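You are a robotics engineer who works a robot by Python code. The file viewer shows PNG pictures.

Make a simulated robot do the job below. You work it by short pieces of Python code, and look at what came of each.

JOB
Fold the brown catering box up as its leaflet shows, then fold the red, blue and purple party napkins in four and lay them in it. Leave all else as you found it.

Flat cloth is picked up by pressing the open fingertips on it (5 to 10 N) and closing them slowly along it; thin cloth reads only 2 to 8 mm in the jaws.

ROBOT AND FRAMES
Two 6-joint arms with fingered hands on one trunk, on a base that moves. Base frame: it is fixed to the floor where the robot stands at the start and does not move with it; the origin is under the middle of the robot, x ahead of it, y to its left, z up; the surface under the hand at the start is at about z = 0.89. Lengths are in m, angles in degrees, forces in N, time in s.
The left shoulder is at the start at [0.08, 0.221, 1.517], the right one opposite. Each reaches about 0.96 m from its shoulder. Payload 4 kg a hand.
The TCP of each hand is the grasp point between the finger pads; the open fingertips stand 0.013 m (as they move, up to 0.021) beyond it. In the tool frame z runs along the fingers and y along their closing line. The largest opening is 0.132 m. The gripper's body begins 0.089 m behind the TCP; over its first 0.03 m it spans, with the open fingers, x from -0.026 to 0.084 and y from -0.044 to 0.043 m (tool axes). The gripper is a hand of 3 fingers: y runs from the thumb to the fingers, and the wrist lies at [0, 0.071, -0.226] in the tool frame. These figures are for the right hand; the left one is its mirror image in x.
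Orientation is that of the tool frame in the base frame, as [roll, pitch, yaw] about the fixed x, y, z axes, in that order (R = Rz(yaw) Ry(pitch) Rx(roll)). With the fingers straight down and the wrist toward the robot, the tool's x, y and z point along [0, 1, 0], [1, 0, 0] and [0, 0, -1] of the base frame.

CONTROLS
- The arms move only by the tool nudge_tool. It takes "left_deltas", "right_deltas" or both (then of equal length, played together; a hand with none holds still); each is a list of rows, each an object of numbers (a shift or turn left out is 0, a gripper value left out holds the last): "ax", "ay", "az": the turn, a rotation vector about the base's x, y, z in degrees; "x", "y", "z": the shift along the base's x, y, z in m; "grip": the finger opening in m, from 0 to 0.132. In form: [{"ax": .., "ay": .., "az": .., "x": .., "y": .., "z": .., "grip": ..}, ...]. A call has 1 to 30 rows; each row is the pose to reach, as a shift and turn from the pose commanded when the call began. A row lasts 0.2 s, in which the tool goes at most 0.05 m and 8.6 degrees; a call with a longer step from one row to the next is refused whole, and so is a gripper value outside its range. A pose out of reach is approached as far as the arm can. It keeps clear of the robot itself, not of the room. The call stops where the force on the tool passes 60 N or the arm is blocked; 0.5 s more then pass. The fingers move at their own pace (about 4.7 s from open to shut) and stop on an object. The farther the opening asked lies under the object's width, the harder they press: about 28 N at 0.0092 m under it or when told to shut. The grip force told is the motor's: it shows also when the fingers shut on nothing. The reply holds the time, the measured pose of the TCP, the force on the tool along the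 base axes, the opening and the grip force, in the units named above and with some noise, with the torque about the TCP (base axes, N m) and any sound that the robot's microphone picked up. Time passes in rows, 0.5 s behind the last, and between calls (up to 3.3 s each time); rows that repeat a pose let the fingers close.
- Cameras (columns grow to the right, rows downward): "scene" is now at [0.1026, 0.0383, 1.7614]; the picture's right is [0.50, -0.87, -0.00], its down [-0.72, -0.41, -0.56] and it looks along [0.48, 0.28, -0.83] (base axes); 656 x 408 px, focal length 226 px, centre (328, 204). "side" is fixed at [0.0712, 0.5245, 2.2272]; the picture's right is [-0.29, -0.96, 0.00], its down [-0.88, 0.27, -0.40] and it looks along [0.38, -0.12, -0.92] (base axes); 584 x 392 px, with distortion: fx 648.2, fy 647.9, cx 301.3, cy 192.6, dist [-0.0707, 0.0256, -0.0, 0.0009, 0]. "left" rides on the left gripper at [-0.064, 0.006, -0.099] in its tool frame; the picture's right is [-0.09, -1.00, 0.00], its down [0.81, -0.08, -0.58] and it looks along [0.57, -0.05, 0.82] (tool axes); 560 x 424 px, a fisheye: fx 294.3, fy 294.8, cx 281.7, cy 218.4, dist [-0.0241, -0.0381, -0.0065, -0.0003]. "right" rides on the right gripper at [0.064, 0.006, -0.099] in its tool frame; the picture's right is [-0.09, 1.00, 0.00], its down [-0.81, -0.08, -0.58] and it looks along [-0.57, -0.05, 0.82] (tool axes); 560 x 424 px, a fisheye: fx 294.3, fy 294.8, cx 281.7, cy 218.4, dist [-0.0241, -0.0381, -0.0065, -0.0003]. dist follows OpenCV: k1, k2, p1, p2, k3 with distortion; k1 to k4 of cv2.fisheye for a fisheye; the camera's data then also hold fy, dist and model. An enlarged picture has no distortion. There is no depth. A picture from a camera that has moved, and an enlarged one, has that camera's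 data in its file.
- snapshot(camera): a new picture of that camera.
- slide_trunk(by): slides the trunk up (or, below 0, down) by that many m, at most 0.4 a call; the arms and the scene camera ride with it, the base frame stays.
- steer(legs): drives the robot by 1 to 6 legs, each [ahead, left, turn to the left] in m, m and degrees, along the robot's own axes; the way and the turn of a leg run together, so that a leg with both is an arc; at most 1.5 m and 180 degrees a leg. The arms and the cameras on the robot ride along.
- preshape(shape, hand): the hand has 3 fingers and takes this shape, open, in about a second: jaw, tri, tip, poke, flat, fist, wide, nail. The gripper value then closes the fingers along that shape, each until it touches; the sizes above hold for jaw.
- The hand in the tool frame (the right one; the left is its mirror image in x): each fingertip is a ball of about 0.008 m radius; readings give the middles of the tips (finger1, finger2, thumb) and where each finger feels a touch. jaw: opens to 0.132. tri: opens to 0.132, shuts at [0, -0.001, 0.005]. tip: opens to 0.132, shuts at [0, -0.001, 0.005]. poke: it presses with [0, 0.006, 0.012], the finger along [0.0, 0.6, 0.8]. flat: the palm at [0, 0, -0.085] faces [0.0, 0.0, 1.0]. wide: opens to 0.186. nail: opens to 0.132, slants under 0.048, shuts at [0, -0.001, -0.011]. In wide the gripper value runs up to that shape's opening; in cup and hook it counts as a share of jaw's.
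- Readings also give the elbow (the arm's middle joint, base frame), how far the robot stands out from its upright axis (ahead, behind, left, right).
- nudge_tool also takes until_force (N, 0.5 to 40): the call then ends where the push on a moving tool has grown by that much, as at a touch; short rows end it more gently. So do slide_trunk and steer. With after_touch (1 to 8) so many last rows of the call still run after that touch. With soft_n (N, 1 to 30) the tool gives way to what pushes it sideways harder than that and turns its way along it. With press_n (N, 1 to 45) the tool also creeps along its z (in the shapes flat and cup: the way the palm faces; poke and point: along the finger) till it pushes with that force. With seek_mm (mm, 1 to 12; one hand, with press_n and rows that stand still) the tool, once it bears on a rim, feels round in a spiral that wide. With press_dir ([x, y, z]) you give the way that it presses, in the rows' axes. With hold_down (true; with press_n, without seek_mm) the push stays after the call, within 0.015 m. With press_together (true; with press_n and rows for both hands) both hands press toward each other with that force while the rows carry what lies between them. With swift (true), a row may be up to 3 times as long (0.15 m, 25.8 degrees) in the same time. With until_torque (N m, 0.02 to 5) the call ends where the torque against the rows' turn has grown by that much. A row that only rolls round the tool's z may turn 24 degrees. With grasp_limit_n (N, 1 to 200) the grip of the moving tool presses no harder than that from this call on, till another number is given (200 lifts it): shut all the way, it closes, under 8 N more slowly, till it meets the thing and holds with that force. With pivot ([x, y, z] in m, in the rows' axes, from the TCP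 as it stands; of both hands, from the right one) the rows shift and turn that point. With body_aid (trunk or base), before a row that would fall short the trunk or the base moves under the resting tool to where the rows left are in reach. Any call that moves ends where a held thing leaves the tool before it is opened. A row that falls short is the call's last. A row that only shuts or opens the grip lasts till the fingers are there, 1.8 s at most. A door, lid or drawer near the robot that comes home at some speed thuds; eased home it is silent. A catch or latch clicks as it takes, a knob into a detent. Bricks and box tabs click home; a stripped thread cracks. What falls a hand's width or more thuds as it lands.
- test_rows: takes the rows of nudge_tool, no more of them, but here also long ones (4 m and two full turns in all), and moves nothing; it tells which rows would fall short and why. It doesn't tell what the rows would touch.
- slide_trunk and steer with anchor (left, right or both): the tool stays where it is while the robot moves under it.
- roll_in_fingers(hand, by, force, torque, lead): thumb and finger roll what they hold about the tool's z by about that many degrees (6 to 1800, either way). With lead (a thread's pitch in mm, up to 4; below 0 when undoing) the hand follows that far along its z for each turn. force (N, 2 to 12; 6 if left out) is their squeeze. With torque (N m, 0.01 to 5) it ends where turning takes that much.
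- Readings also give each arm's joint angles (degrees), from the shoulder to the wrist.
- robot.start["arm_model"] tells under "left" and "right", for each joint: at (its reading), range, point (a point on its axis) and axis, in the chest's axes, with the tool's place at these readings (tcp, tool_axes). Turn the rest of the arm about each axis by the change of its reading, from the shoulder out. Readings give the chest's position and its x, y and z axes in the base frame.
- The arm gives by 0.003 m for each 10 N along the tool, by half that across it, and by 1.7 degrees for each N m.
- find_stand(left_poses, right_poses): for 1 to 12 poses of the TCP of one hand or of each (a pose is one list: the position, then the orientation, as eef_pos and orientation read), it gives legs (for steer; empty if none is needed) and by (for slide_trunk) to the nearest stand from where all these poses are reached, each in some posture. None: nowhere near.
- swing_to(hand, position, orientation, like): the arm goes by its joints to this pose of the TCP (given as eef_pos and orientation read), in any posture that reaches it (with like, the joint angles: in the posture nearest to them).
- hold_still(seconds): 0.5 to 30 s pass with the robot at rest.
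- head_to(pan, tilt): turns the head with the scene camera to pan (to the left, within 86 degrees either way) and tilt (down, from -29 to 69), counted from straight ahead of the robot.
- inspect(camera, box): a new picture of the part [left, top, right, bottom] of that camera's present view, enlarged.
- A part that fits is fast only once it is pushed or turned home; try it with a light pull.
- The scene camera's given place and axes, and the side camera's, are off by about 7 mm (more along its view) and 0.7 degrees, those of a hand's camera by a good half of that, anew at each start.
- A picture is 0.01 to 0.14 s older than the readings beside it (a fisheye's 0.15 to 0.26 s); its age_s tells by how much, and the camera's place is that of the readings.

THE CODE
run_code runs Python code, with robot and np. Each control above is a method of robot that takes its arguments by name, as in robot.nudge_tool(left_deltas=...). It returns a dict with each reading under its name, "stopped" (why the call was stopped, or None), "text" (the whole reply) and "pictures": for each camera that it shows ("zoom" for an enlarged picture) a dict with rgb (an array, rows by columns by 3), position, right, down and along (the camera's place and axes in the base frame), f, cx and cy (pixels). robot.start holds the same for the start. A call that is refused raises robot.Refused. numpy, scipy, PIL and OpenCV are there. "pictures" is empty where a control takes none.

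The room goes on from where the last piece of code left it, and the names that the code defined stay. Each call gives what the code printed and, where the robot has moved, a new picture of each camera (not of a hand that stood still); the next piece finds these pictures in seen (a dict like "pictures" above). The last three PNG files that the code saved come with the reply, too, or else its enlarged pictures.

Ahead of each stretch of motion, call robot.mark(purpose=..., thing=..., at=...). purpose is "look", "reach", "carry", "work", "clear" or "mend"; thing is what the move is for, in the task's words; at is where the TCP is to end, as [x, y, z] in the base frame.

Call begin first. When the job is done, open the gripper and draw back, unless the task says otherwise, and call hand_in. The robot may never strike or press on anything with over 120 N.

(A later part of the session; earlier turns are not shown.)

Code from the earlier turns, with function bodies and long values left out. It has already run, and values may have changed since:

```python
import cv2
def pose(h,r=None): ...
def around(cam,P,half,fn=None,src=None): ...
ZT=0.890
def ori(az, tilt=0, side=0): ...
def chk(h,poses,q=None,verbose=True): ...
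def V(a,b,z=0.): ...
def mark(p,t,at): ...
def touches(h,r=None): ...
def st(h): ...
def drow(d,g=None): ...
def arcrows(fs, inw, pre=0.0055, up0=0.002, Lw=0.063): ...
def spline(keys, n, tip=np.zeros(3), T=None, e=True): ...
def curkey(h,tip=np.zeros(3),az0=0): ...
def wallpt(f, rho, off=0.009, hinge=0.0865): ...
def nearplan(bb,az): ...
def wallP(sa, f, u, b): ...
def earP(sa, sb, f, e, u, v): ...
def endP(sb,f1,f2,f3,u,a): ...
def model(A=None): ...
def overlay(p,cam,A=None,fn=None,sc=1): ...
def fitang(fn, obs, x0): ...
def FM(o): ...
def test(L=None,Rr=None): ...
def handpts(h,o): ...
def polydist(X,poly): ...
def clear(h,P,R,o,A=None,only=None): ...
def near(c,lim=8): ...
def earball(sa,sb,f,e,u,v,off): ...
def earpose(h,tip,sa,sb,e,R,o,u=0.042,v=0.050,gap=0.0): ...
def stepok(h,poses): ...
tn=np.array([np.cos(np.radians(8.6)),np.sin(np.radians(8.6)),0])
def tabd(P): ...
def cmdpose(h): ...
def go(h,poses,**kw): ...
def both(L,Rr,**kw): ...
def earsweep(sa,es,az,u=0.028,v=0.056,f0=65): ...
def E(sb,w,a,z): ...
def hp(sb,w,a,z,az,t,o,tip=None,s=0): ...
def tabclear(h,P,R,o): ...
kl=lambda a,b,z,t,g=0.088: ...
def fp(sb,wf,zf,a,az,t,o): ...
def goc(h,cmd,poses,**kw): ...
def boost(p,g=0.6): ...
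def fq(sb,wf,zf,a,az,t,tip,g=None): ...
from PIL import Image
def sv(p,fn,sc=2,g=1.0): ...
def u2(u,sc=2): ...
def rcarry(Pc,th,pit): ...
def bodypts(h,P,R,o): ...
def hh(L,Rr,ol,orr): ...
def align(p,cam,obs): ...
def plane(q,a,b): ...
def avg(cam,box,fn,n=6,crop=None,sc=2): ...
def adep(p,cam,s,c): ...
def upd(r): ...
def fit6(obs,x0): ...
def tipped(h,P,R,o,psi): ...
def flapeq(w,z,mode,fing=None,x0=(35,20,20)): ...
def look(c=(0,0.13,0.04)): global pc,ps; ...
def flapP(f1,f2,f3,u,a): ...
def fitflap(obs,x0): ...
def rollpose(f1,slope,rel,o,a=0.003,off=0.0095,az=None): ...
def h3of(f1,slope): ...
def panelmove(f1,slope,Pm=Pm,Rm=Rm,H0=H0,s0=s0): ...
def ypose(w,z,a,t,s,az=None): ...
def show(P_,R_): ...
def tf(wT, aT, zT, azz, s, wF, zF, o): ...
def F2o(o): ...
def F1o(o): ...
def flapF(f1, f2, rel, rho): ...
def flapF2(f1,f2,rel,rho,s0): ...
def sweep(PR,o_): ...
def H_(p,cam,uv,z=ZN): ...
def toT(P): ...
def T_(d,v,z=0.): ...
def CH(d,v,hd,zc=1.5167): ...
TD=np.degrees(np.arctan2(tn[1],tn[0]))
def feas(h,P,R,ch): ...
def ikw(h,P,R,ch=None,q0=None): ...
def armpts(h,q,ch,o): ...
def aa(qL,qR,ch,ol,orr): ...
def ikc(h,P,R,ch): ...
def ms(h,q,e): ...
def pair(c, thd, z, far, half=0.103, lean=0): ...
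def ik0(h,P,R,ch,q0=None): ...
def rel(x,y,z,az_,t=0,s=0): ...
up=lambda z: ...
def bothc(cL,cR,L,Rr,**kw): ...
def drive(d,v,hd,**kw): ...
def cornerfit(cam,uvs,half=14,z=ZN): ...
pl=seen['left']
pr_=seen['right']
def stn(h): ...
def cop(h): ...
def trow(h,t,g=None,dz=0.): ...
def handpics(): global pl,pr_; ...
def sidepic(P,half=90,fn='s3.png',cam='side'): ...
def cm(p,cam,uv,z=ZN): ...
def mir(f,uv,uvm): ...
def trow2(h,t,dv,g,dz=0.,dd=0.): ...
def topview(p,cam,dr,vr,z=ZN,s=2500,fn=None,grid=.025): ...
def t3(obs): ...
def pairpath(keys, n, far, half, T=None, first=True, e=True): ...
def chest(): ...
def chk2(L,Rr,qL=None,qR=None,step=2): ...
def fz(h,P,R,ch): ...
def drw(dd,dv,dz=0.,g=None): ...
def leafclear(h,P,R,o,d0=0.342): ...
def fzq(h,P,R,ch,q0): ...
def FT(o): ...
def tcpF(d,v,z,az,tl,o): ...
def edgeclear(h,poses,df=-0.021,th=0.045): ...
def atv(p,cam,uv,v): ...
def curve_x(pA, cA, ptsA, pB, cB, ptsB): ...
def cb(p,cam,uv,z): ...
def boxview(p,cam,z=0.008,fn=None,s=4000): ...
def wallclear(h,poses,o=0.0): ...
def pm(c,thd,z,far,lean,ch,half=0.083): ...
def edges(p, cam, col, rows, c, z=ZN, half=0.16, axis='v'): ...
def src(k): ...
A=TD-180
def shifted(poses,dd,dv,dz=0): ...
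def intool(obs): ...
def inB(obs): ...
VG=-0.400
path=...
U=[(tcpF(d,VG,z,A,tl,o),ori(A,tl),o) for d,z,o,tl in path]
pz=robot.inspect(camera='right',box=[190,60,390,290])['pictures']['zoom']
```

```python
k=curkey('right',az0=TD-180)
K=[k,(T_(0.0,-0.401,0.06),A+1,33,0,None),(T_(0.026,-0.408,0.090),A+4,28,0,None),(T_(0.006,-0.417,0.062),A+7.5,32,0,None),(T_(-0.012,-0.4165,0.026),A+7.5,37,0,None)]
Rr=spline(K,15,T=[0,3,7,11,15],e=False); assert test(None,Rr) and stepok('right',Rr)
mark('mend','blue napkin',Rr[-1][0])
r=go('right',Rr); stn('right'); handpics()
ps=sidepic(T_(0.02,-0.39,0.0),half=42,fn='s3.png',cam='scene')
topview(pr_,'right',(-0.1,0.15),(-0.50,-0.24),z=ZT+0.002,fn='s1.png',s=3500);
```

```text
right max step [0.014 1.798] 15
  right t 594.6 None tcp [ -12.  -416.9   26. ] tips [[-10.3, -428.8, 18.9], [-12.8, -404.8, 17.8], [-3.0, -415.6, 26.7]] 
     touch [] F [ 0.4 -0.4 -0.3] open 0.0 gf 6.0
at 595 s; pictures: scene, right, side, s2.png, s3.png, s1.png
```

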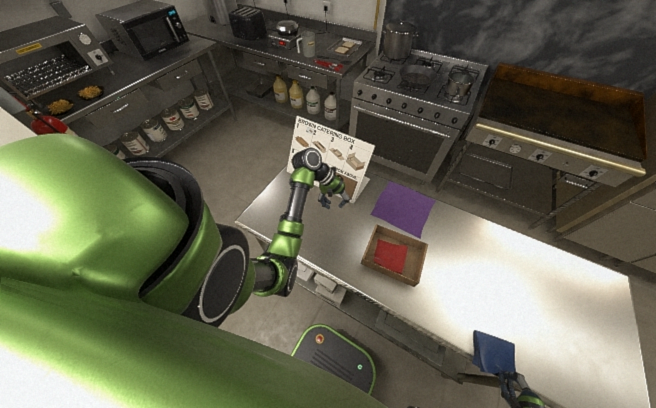

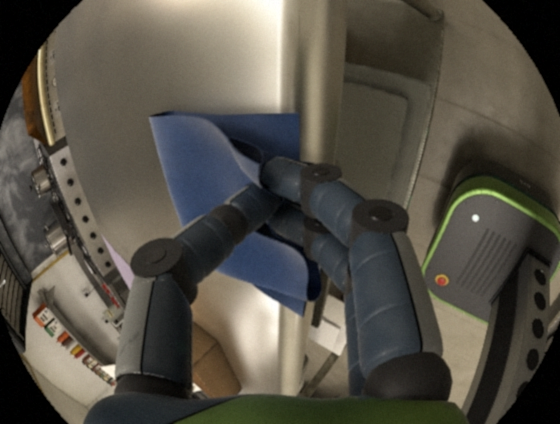

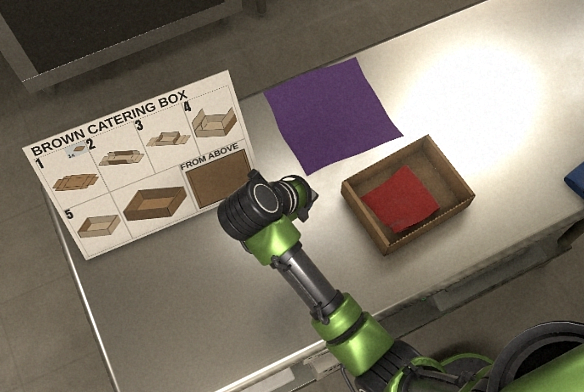

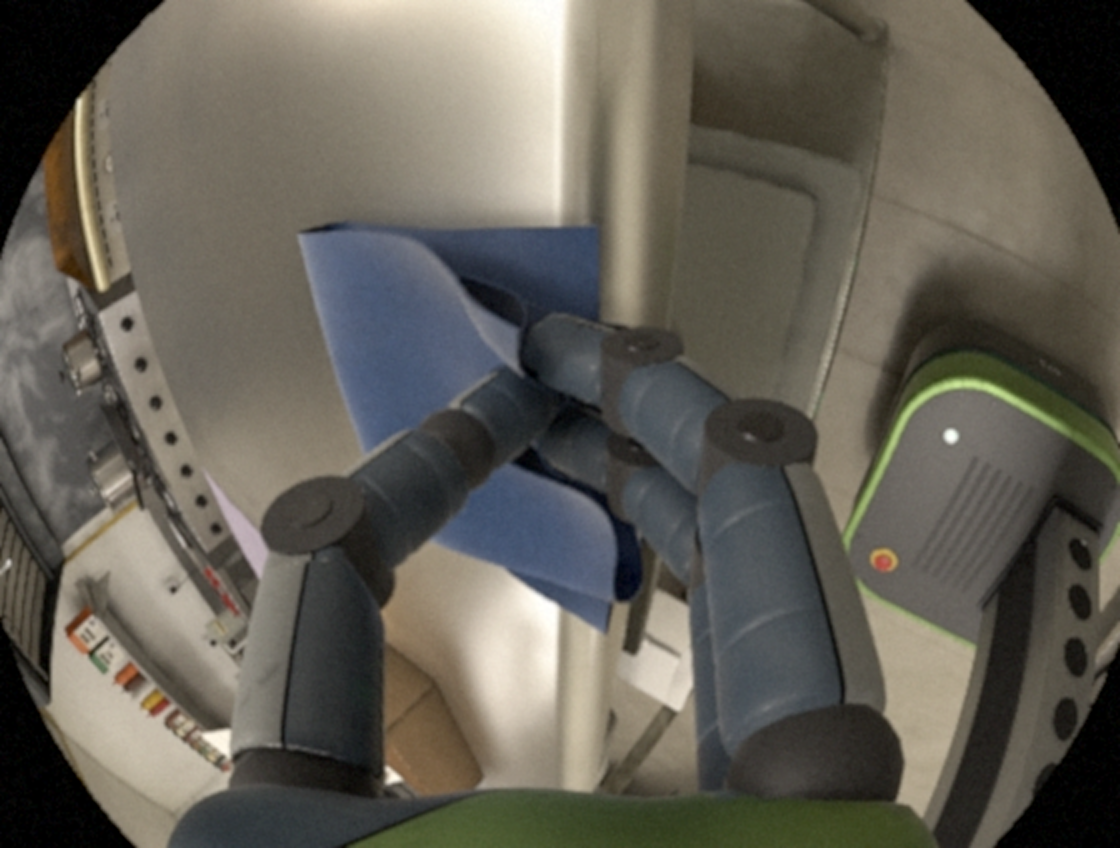

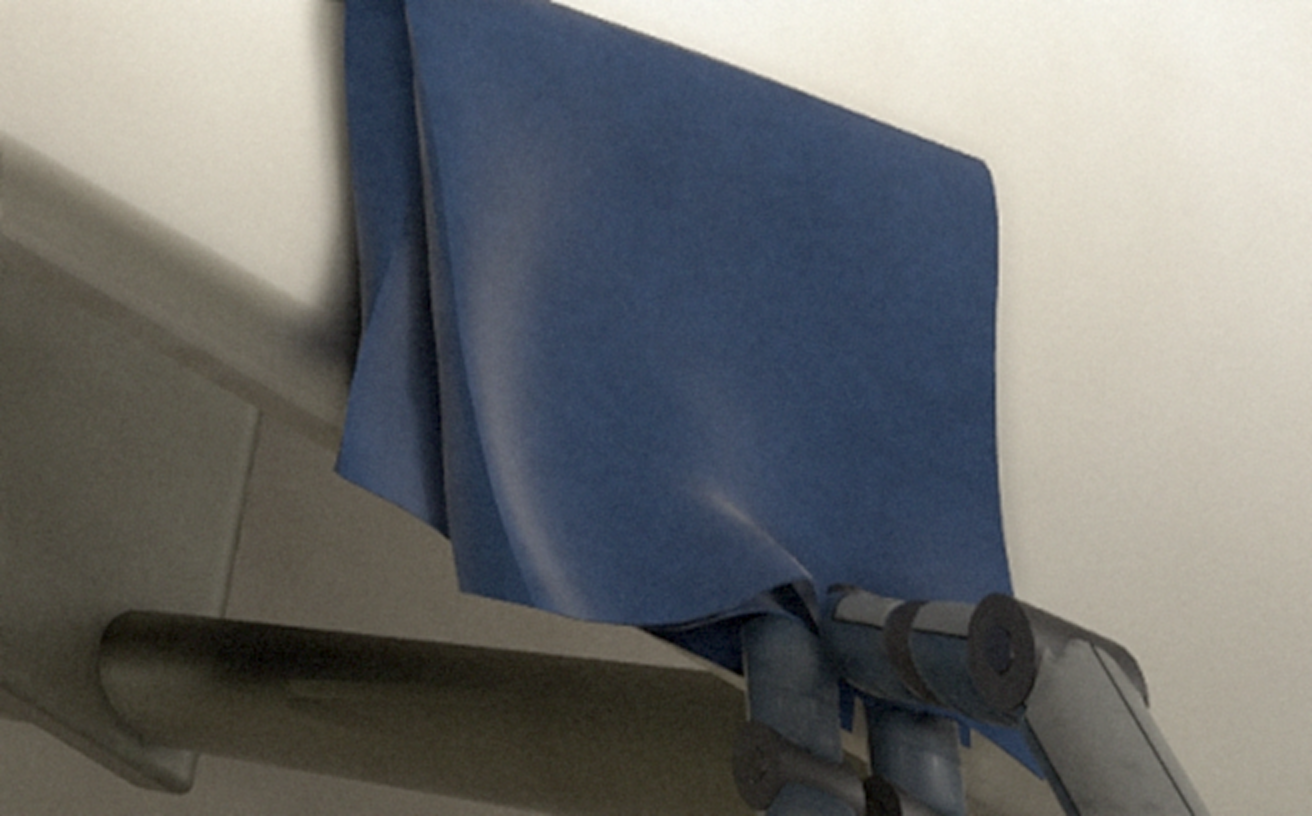

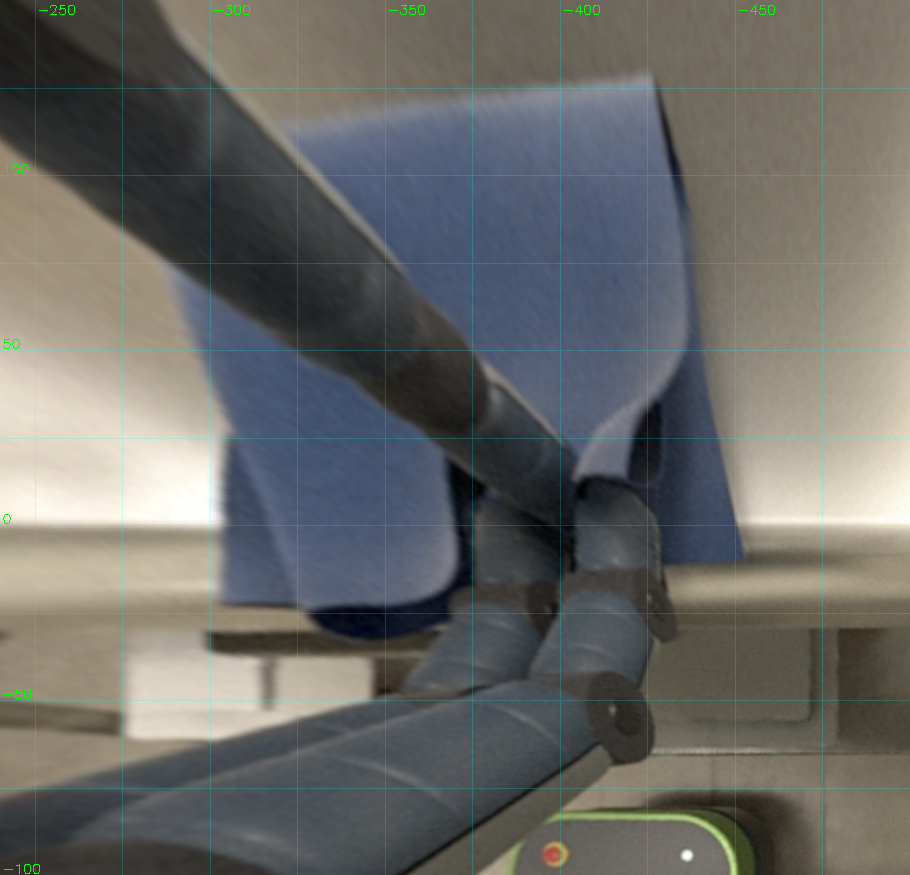

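```python
ps=sidepic(T_(-0.01,-0.40,0.0),half=22,fn='s3.png',cam='scene')
pz=robot.inspect(camera='right',box=[190,90,390,320])['pictures']['zoom']
Image.fromarray(cv2.resize(boost(pz,0.5),None,fx=2,fy=2,interpolation=cv2.INTER_CUBIC)).save('s1.png')
pzl=around('left',T_(0.03,-0.33,0.01),18,None,src=pl); Image.fromarray(cv2.resize(boost(pzl,0.7),None,fx=2,fy=2,interpolation=cv2.INTER_CUBIC)).save('s2.png')
```

```text
at 595 s; pictures: s3.png, s1.png, s2.png
```

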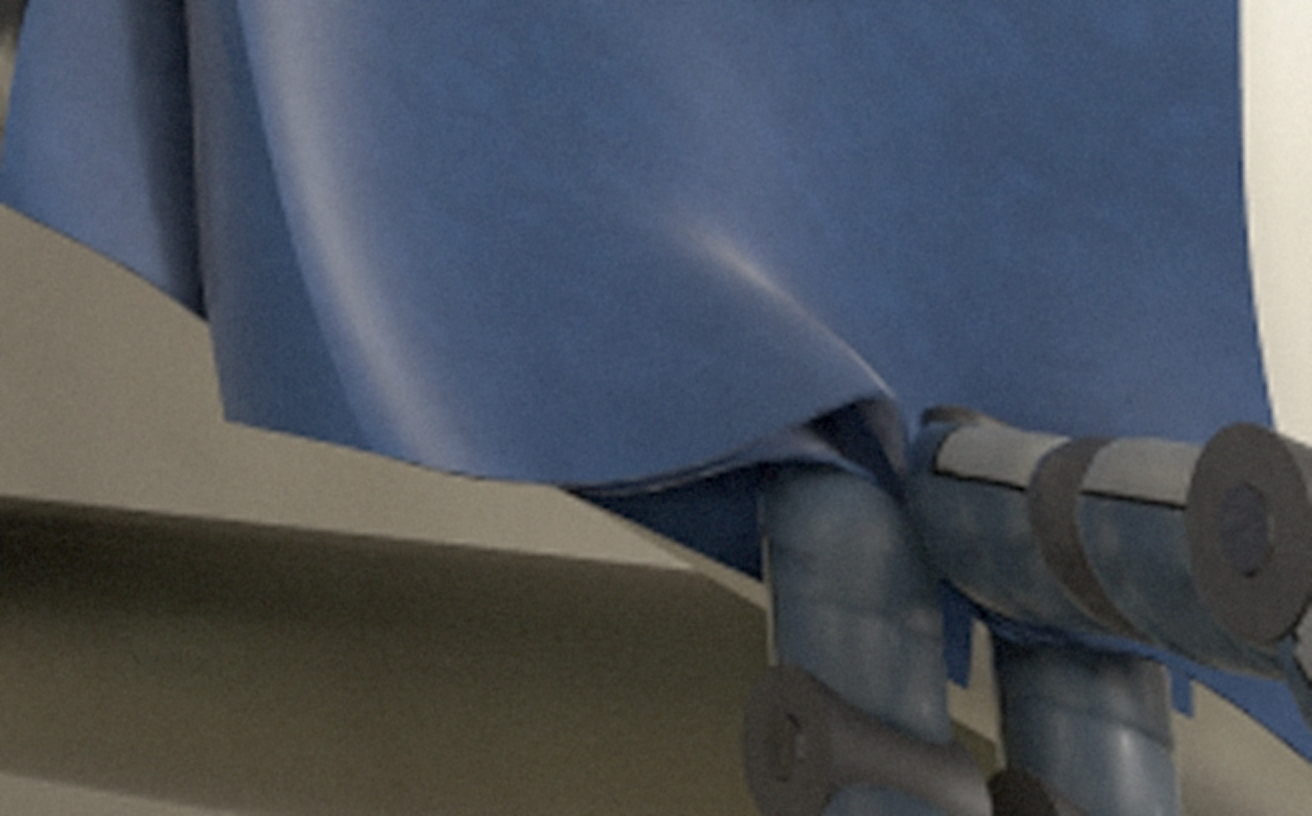

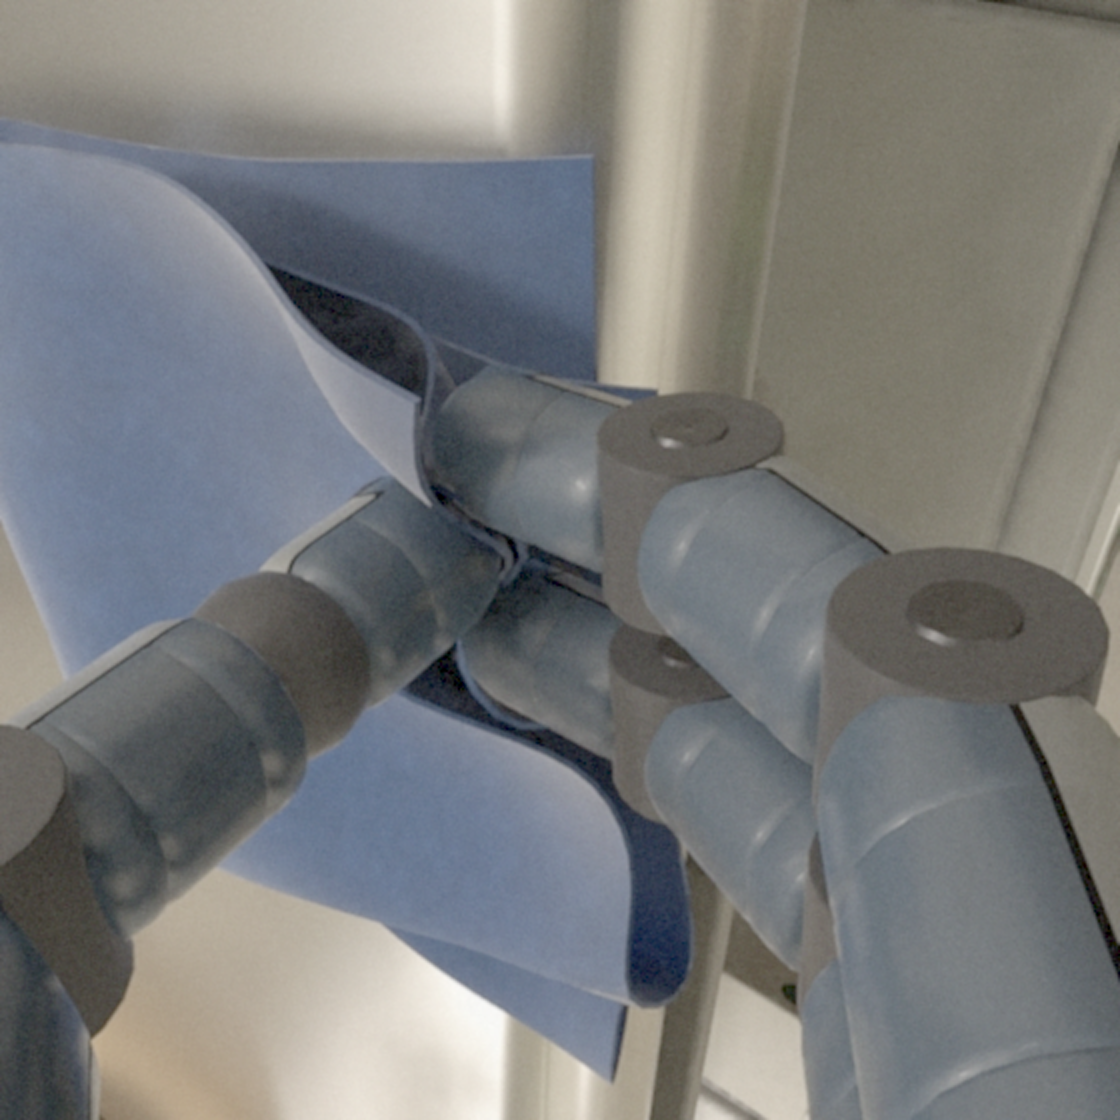

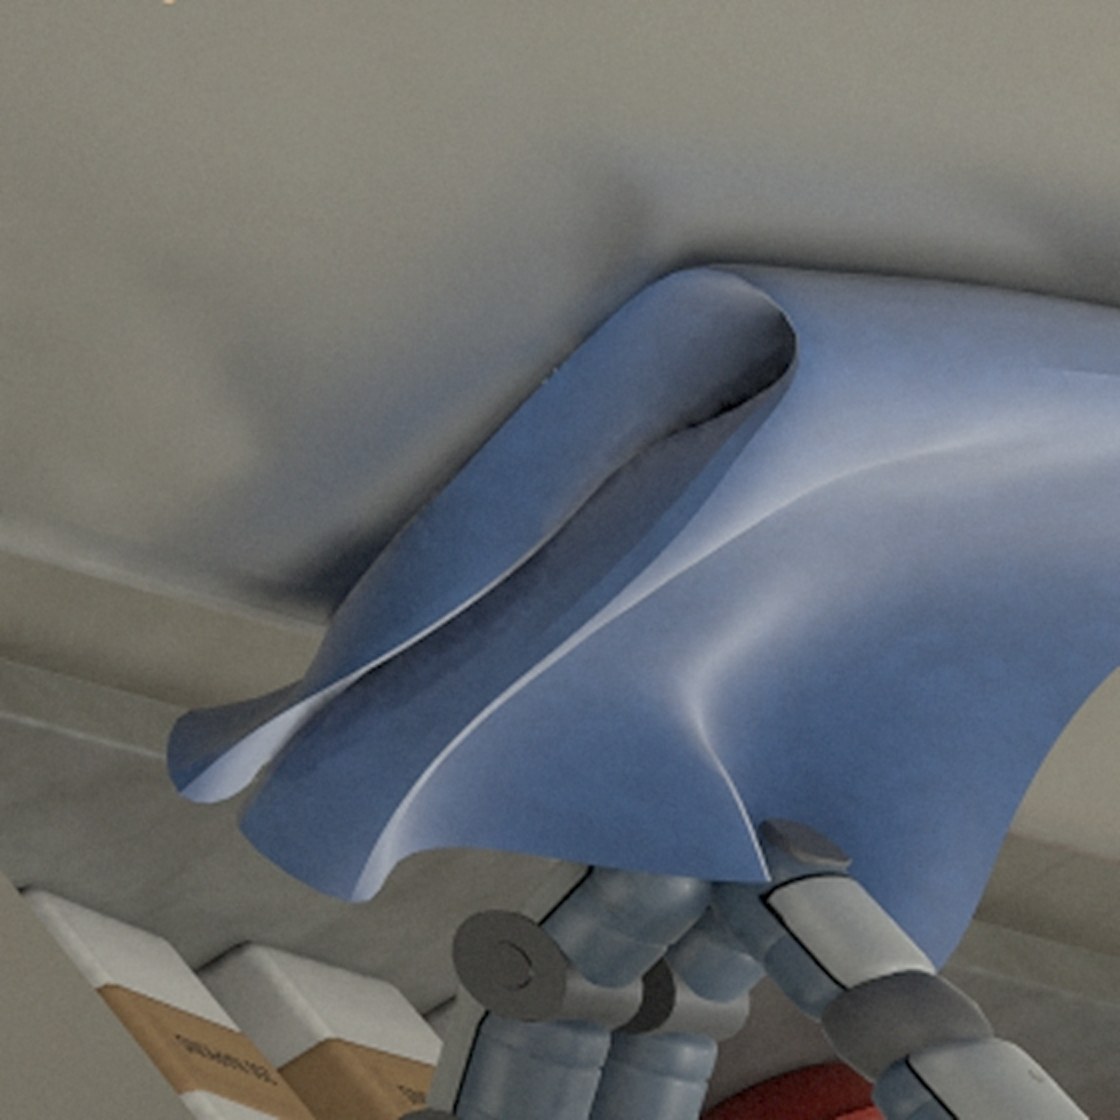

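```python
print('bottom inner',t3([(pz,'right',(656,390)),(ps,'scene',(1192,715))]))
path=[(-0.016,-0.4172,0.017,A+7.5,36,0.005),(-0.022,-0.418,0.018,A+7.5,34,0.011),(-0.029,-0.419,0.019,A+7.5,31,0.017),(-0.036,-0.419,0.021,A+7,27,0.023),(-0.042,-0.417,0.023,A+7,23,0.029),(-0.046,-0.413,0.025,A+6,19,0.035),(-0.048,-0.407,0.026,A+6,15,0.041),(-0.049,-0.401,0.027,A+5,11,0.047),(-0.050,-0.397,0.027,A+5,7,0.053),(-0.050,-0.394,0.027,A+5,3,0.059),(-0.050,-0.393,0.027,A+5,0,0.064)]
Rr=[(tcpF(d,v,z,az,tl,o),ori(az,tl),o) for d,v,z,az,tl,o in path]
assert test(None,Rr) and stepok('right',Rr)
mark('clear','blue napkin',Rr[-1][0])
r=go('right',Rr); stn('right')
handpics()
ps=sidepic(T_(0.03,-0.385,0.0),half=42,fn='s3.png',cam='scene')
topview(pr_,'right',(-0.1,0.15),(-0.50,-0.24),z=ZT+0.003,fn='s1.png',s=3500);
```

```text
bottom inner (array([ -18.3, -439.1,   15.5]), [[-76.7, -26.2], [-38.0, 57.0]])
right max step [0.007 4.123] 11
  right t 597.3 None tcp [ -10.2 -389.6   31.4] tips [[-49.0, -405.7, 26.7], [-51.7, -381.7, 26.1], [30.2, -386.2, 27.8]] 
     touch [] F [ 0.3 -0.3  0.1] open 0.0632 gf 0.1
at 597 s; pictures: scene, right, side, s2.png, s3.png, s1.png
```

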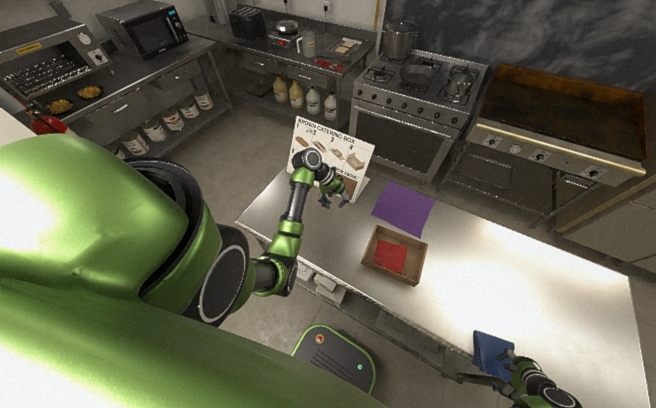

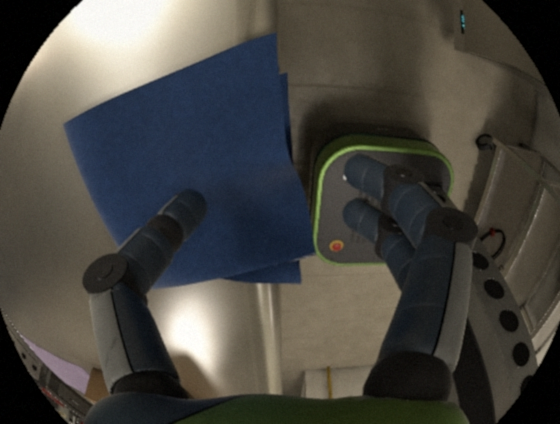

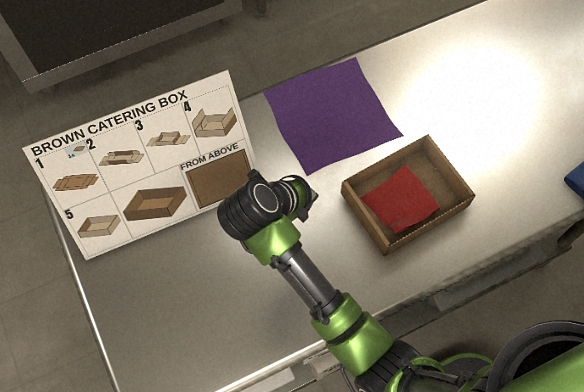

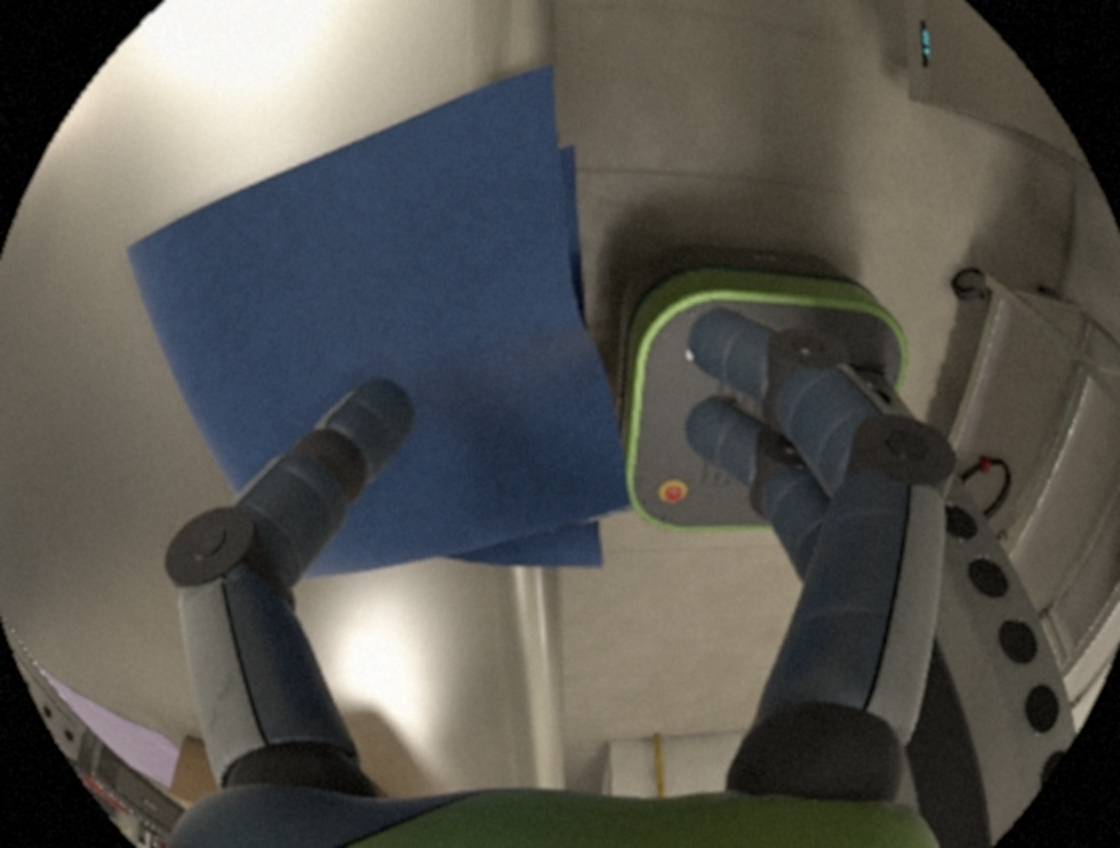

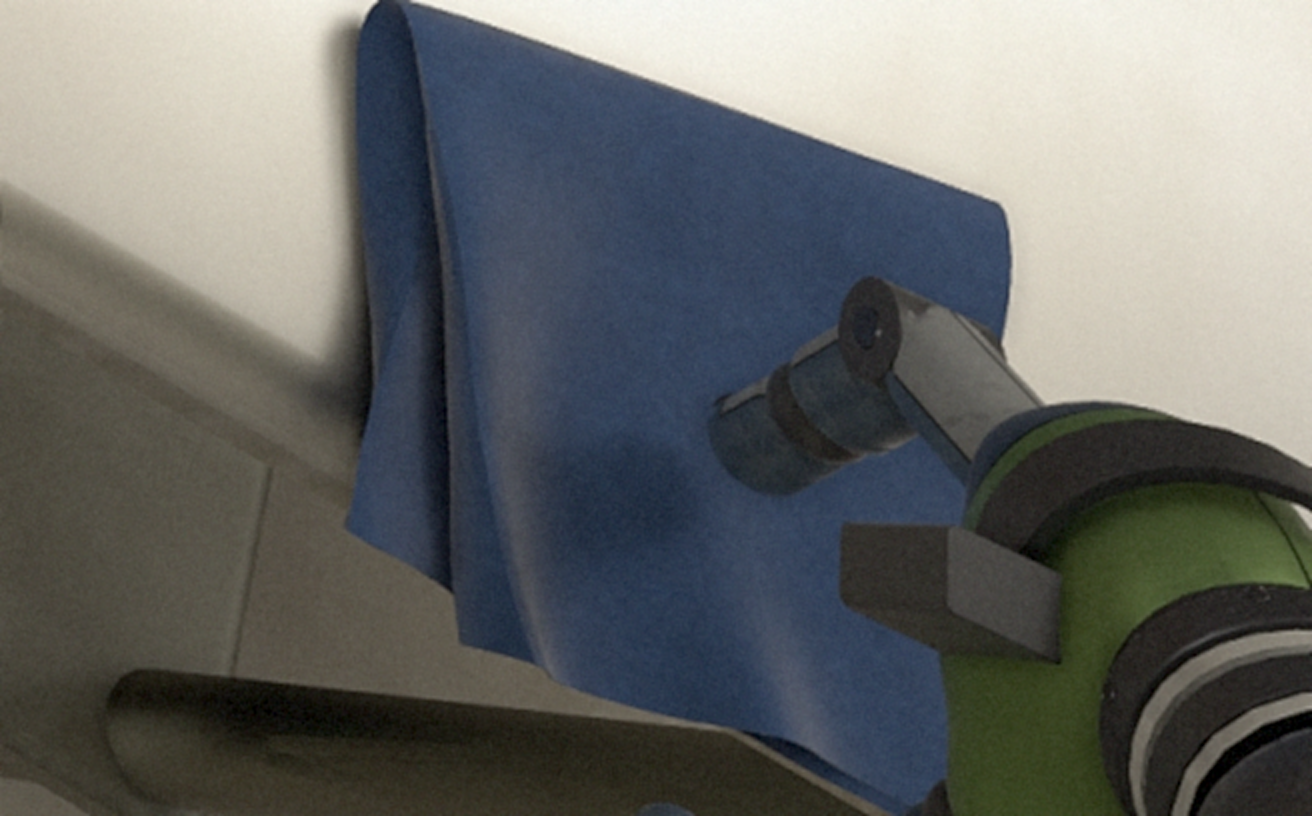

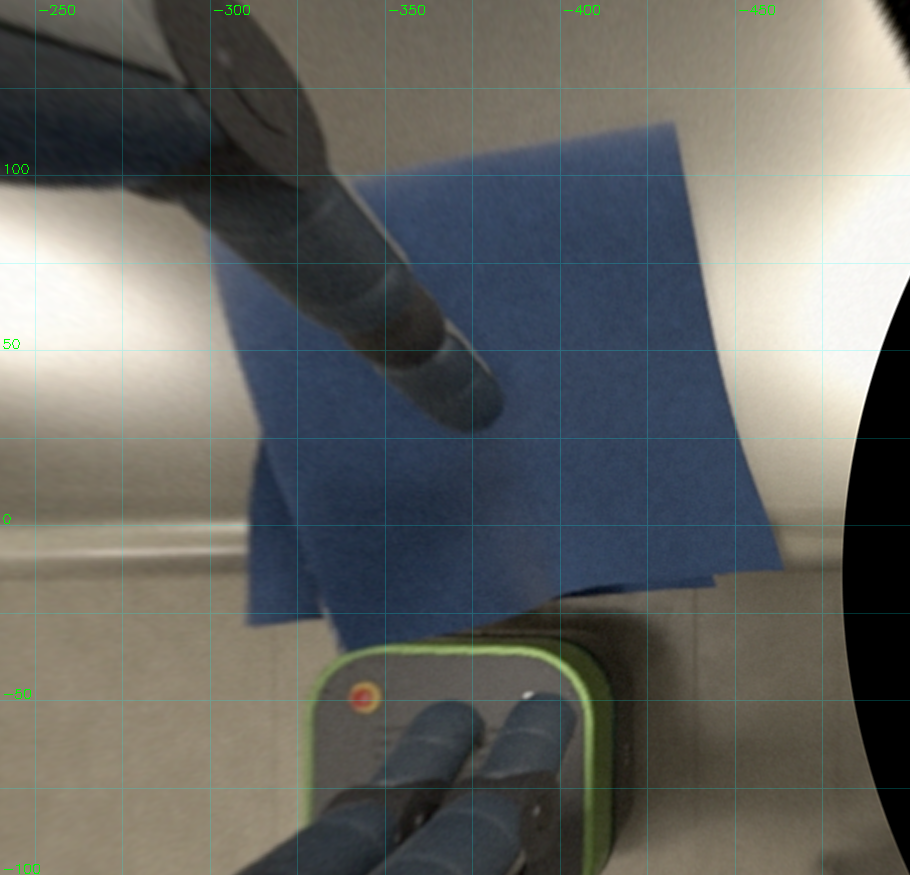

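```python
mark('work','blue napkin',pose('right')[0]-up(0.013)-tn*0.017)
r=upd(robot.nudge_tool(right_deltas=[drw(0,0,-0.005),drw(0,0,-0.010),drw(0,0,-0.012)])); stn('right')
r=upd(robot.nudge_tool(right_deltas=[drw(0,0),drw(0,0),drw(0,0),drw(0,0)]+[drw(-x,0) for x in (0.003,0.007,0.011,0.015,0.017)],press_n=2.5)); stn('right')
handpics()
ps=sidepic(T_(0.02,-0.385,0.0),half=42,fn='s3.png',cam='scene')
topview(pr_,'right',(-0.1,0.15),(-0.50,-0.24),z=ZT+0.003,fn='s1.png',s=3500);
```

```text
right t 598.3 None tcp [ -10.  -389.8   19.8] tips [[-48.8, -405.8, 15.0], [-51.5, -381.8, 14.4], [30.4, -386.3, 16.3]] 
     touch [] F [ 0.6 -0.3  0.2] open 0.0635 gf 0.1
  right t 600.6 None tcp [ -26.5 -389.    14.7] tips [[-65.2, -405.1, 9.7], [-68.0, -381.0, 9.1], [15.6, -385.4, 11.1]] 
     touch [] F [ 1.5 -0.1  2.8] open 0.0641 gf 0.2
at 601 s; pictures: scene, right, side, s2.png, s3.png, s1.png
```

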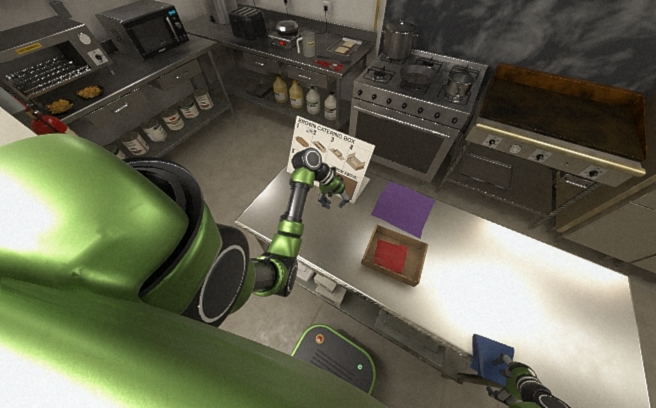

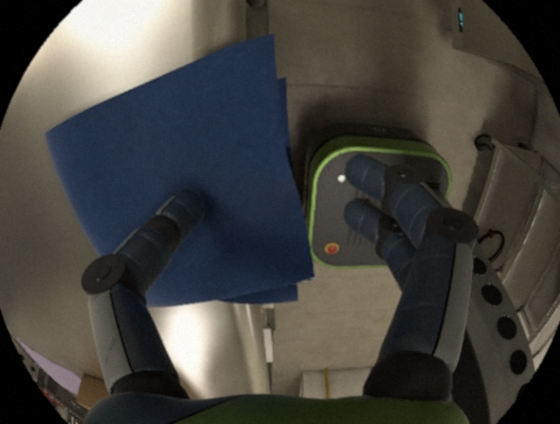

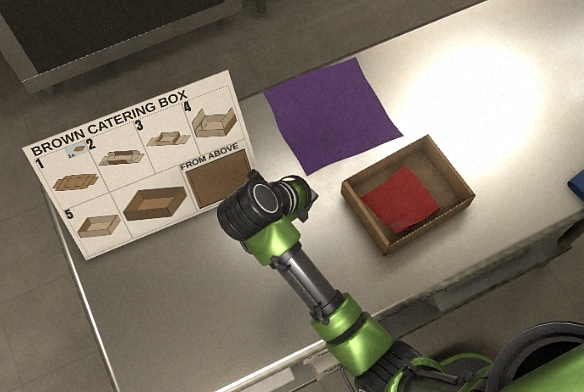

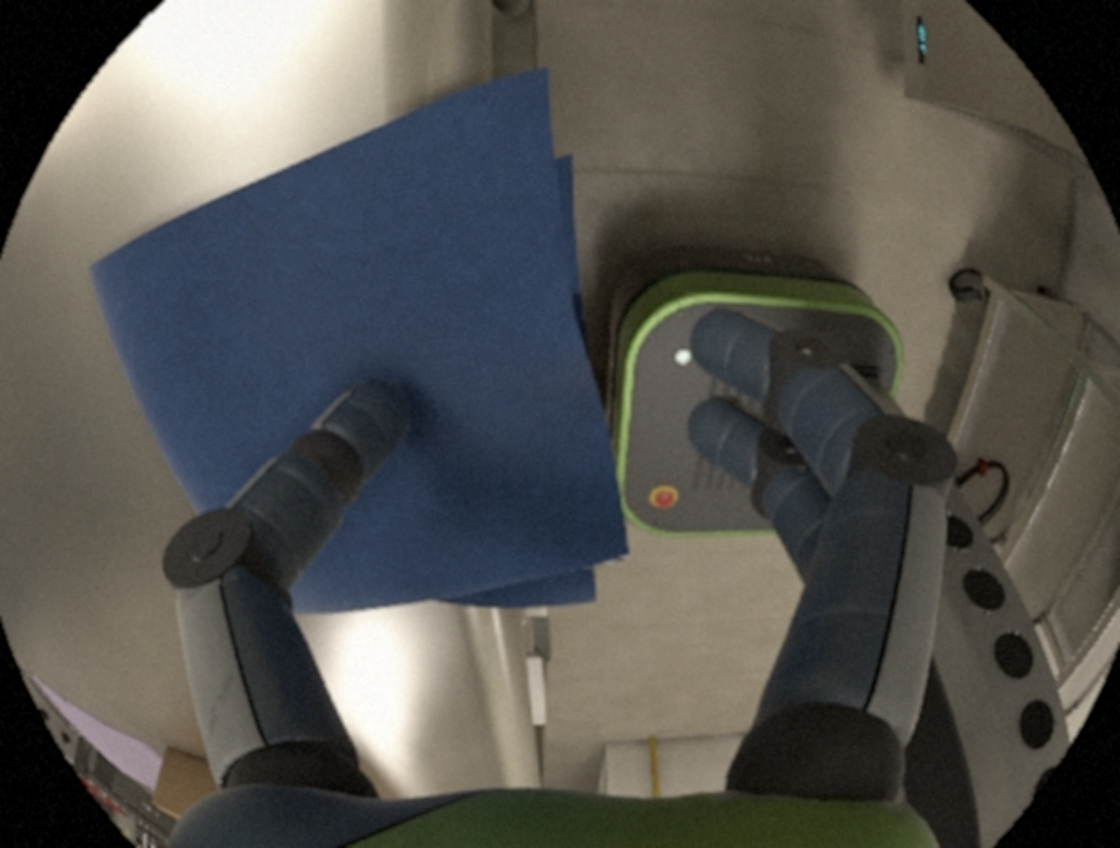

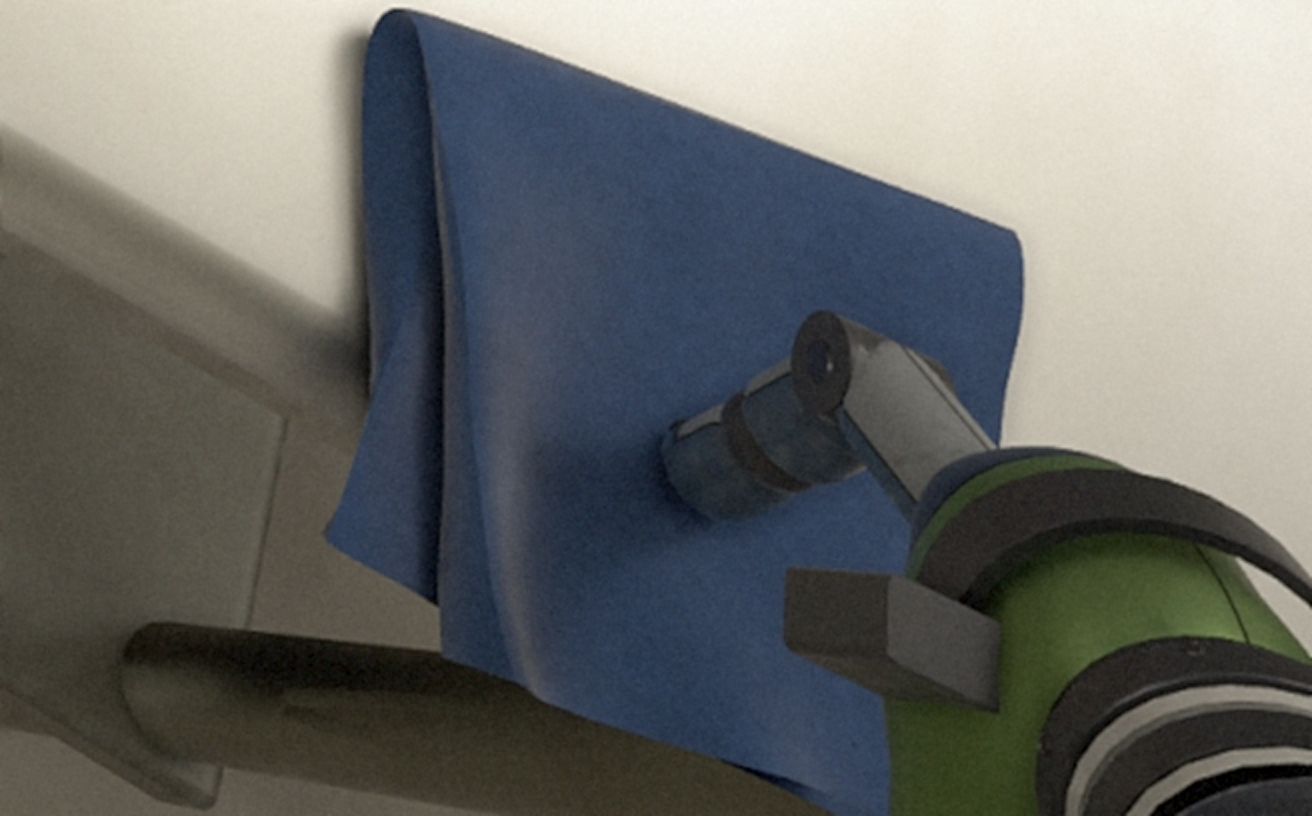

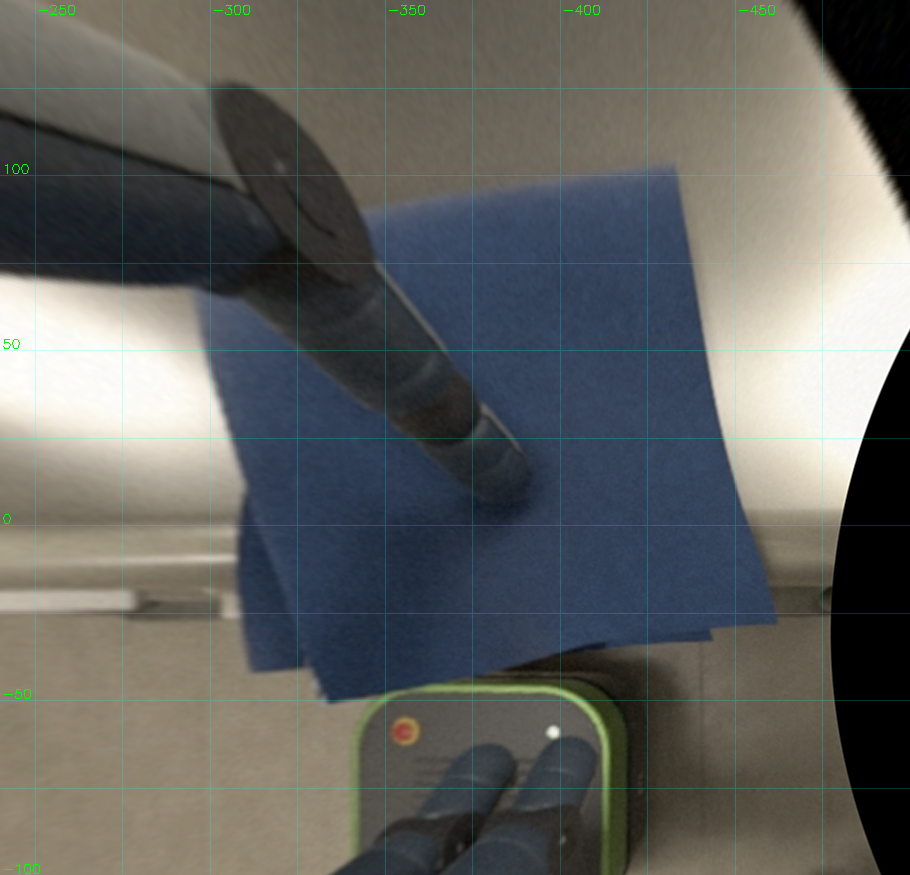

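```python
r=upd(robot.nudge_tool(right_deltas=[drw(-0.002,0),drw(-0.004,0)],press_n=2.5))
VG=-0.393; A2=A+8
k=curkey('right',az0=TD-180)
K=[k,(k[0]+up(0.012),A+5,3,0,0.06),(tcpF(-0.074,VG-0.001,0.004,A2,28,0.055),A2,28,0,0.055),(tcpF(-0.070,VG-0.003,-0.013,A2,47,0.055),A2,47,0,0.055),(tcpF(-0.057,VG-0.003,-0.028,A2,55,0.055),A2,55,0,0.055)]
Rr=spline(K,13,T=[0,2,6.5,10.2,13],e=False)
print([(1000*toT(P+R@np.array([0,-(g or 0.064)/2-0.008,0.004]))).round(0).tolist() for P,R,g in Rr])
ok=test(None,Rr) and stepok('right',Rr); chk('right',Rr)
if ok:
    mark('reach','blue napkin',Rr[-1][0])
    r=go('right',Rr); stn('right')
    handpics()
    ps=sidepic(T_(-0.01,-0.385,0.0),half=36,fn='s3.png',cam='scene')
    pz=robot.inspect(camera='right',box=[190,40,400,300])['pictures']['zoom']
    Image.fromarray(cv2.resize(boost(pz,0.6),None,fx=2,fy=2,interpolation=cv2.INTER_CUBIC)).save('s1.png')
```

```text
[[7.0, -386.0, 19.0], [7.0, -386.0, 25.0], [3.0, -386.0, 27.0], [-1.0, -385.0, 30.0], [-6.0, -385.0, 33.0], [-11.0, -385.0, 37.0], [-14.0, -386.0, 39.0], [-17.0, -387.0, 41.0], [-20.0, -388.0, 41.0], [-22.0, -389.0, 40.0], [-23.0, -390.0, 38.0], [-21.0, -390.0, 35.0], [-17.0, -390.0, 31.0]]
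right max step [0.008 6.689] 13
right bad [] min margin 17.6 end [ 87.  -2.  54.  90. -97.  52.]
  right t 604.7 None tcp [ -40.7 -393.8    2.7] tips [[-55.9, -407.5, -29.6], [-58.4, -383.6, -29.6], [-17.3, -389.8, 29.6]] 
     touch [] F [-0.3 -0.4 -0.5] open 0.0554 gf 0.0
at 605 s; pictures: scene, right, side, s2.png, s3.png, s1.png
```

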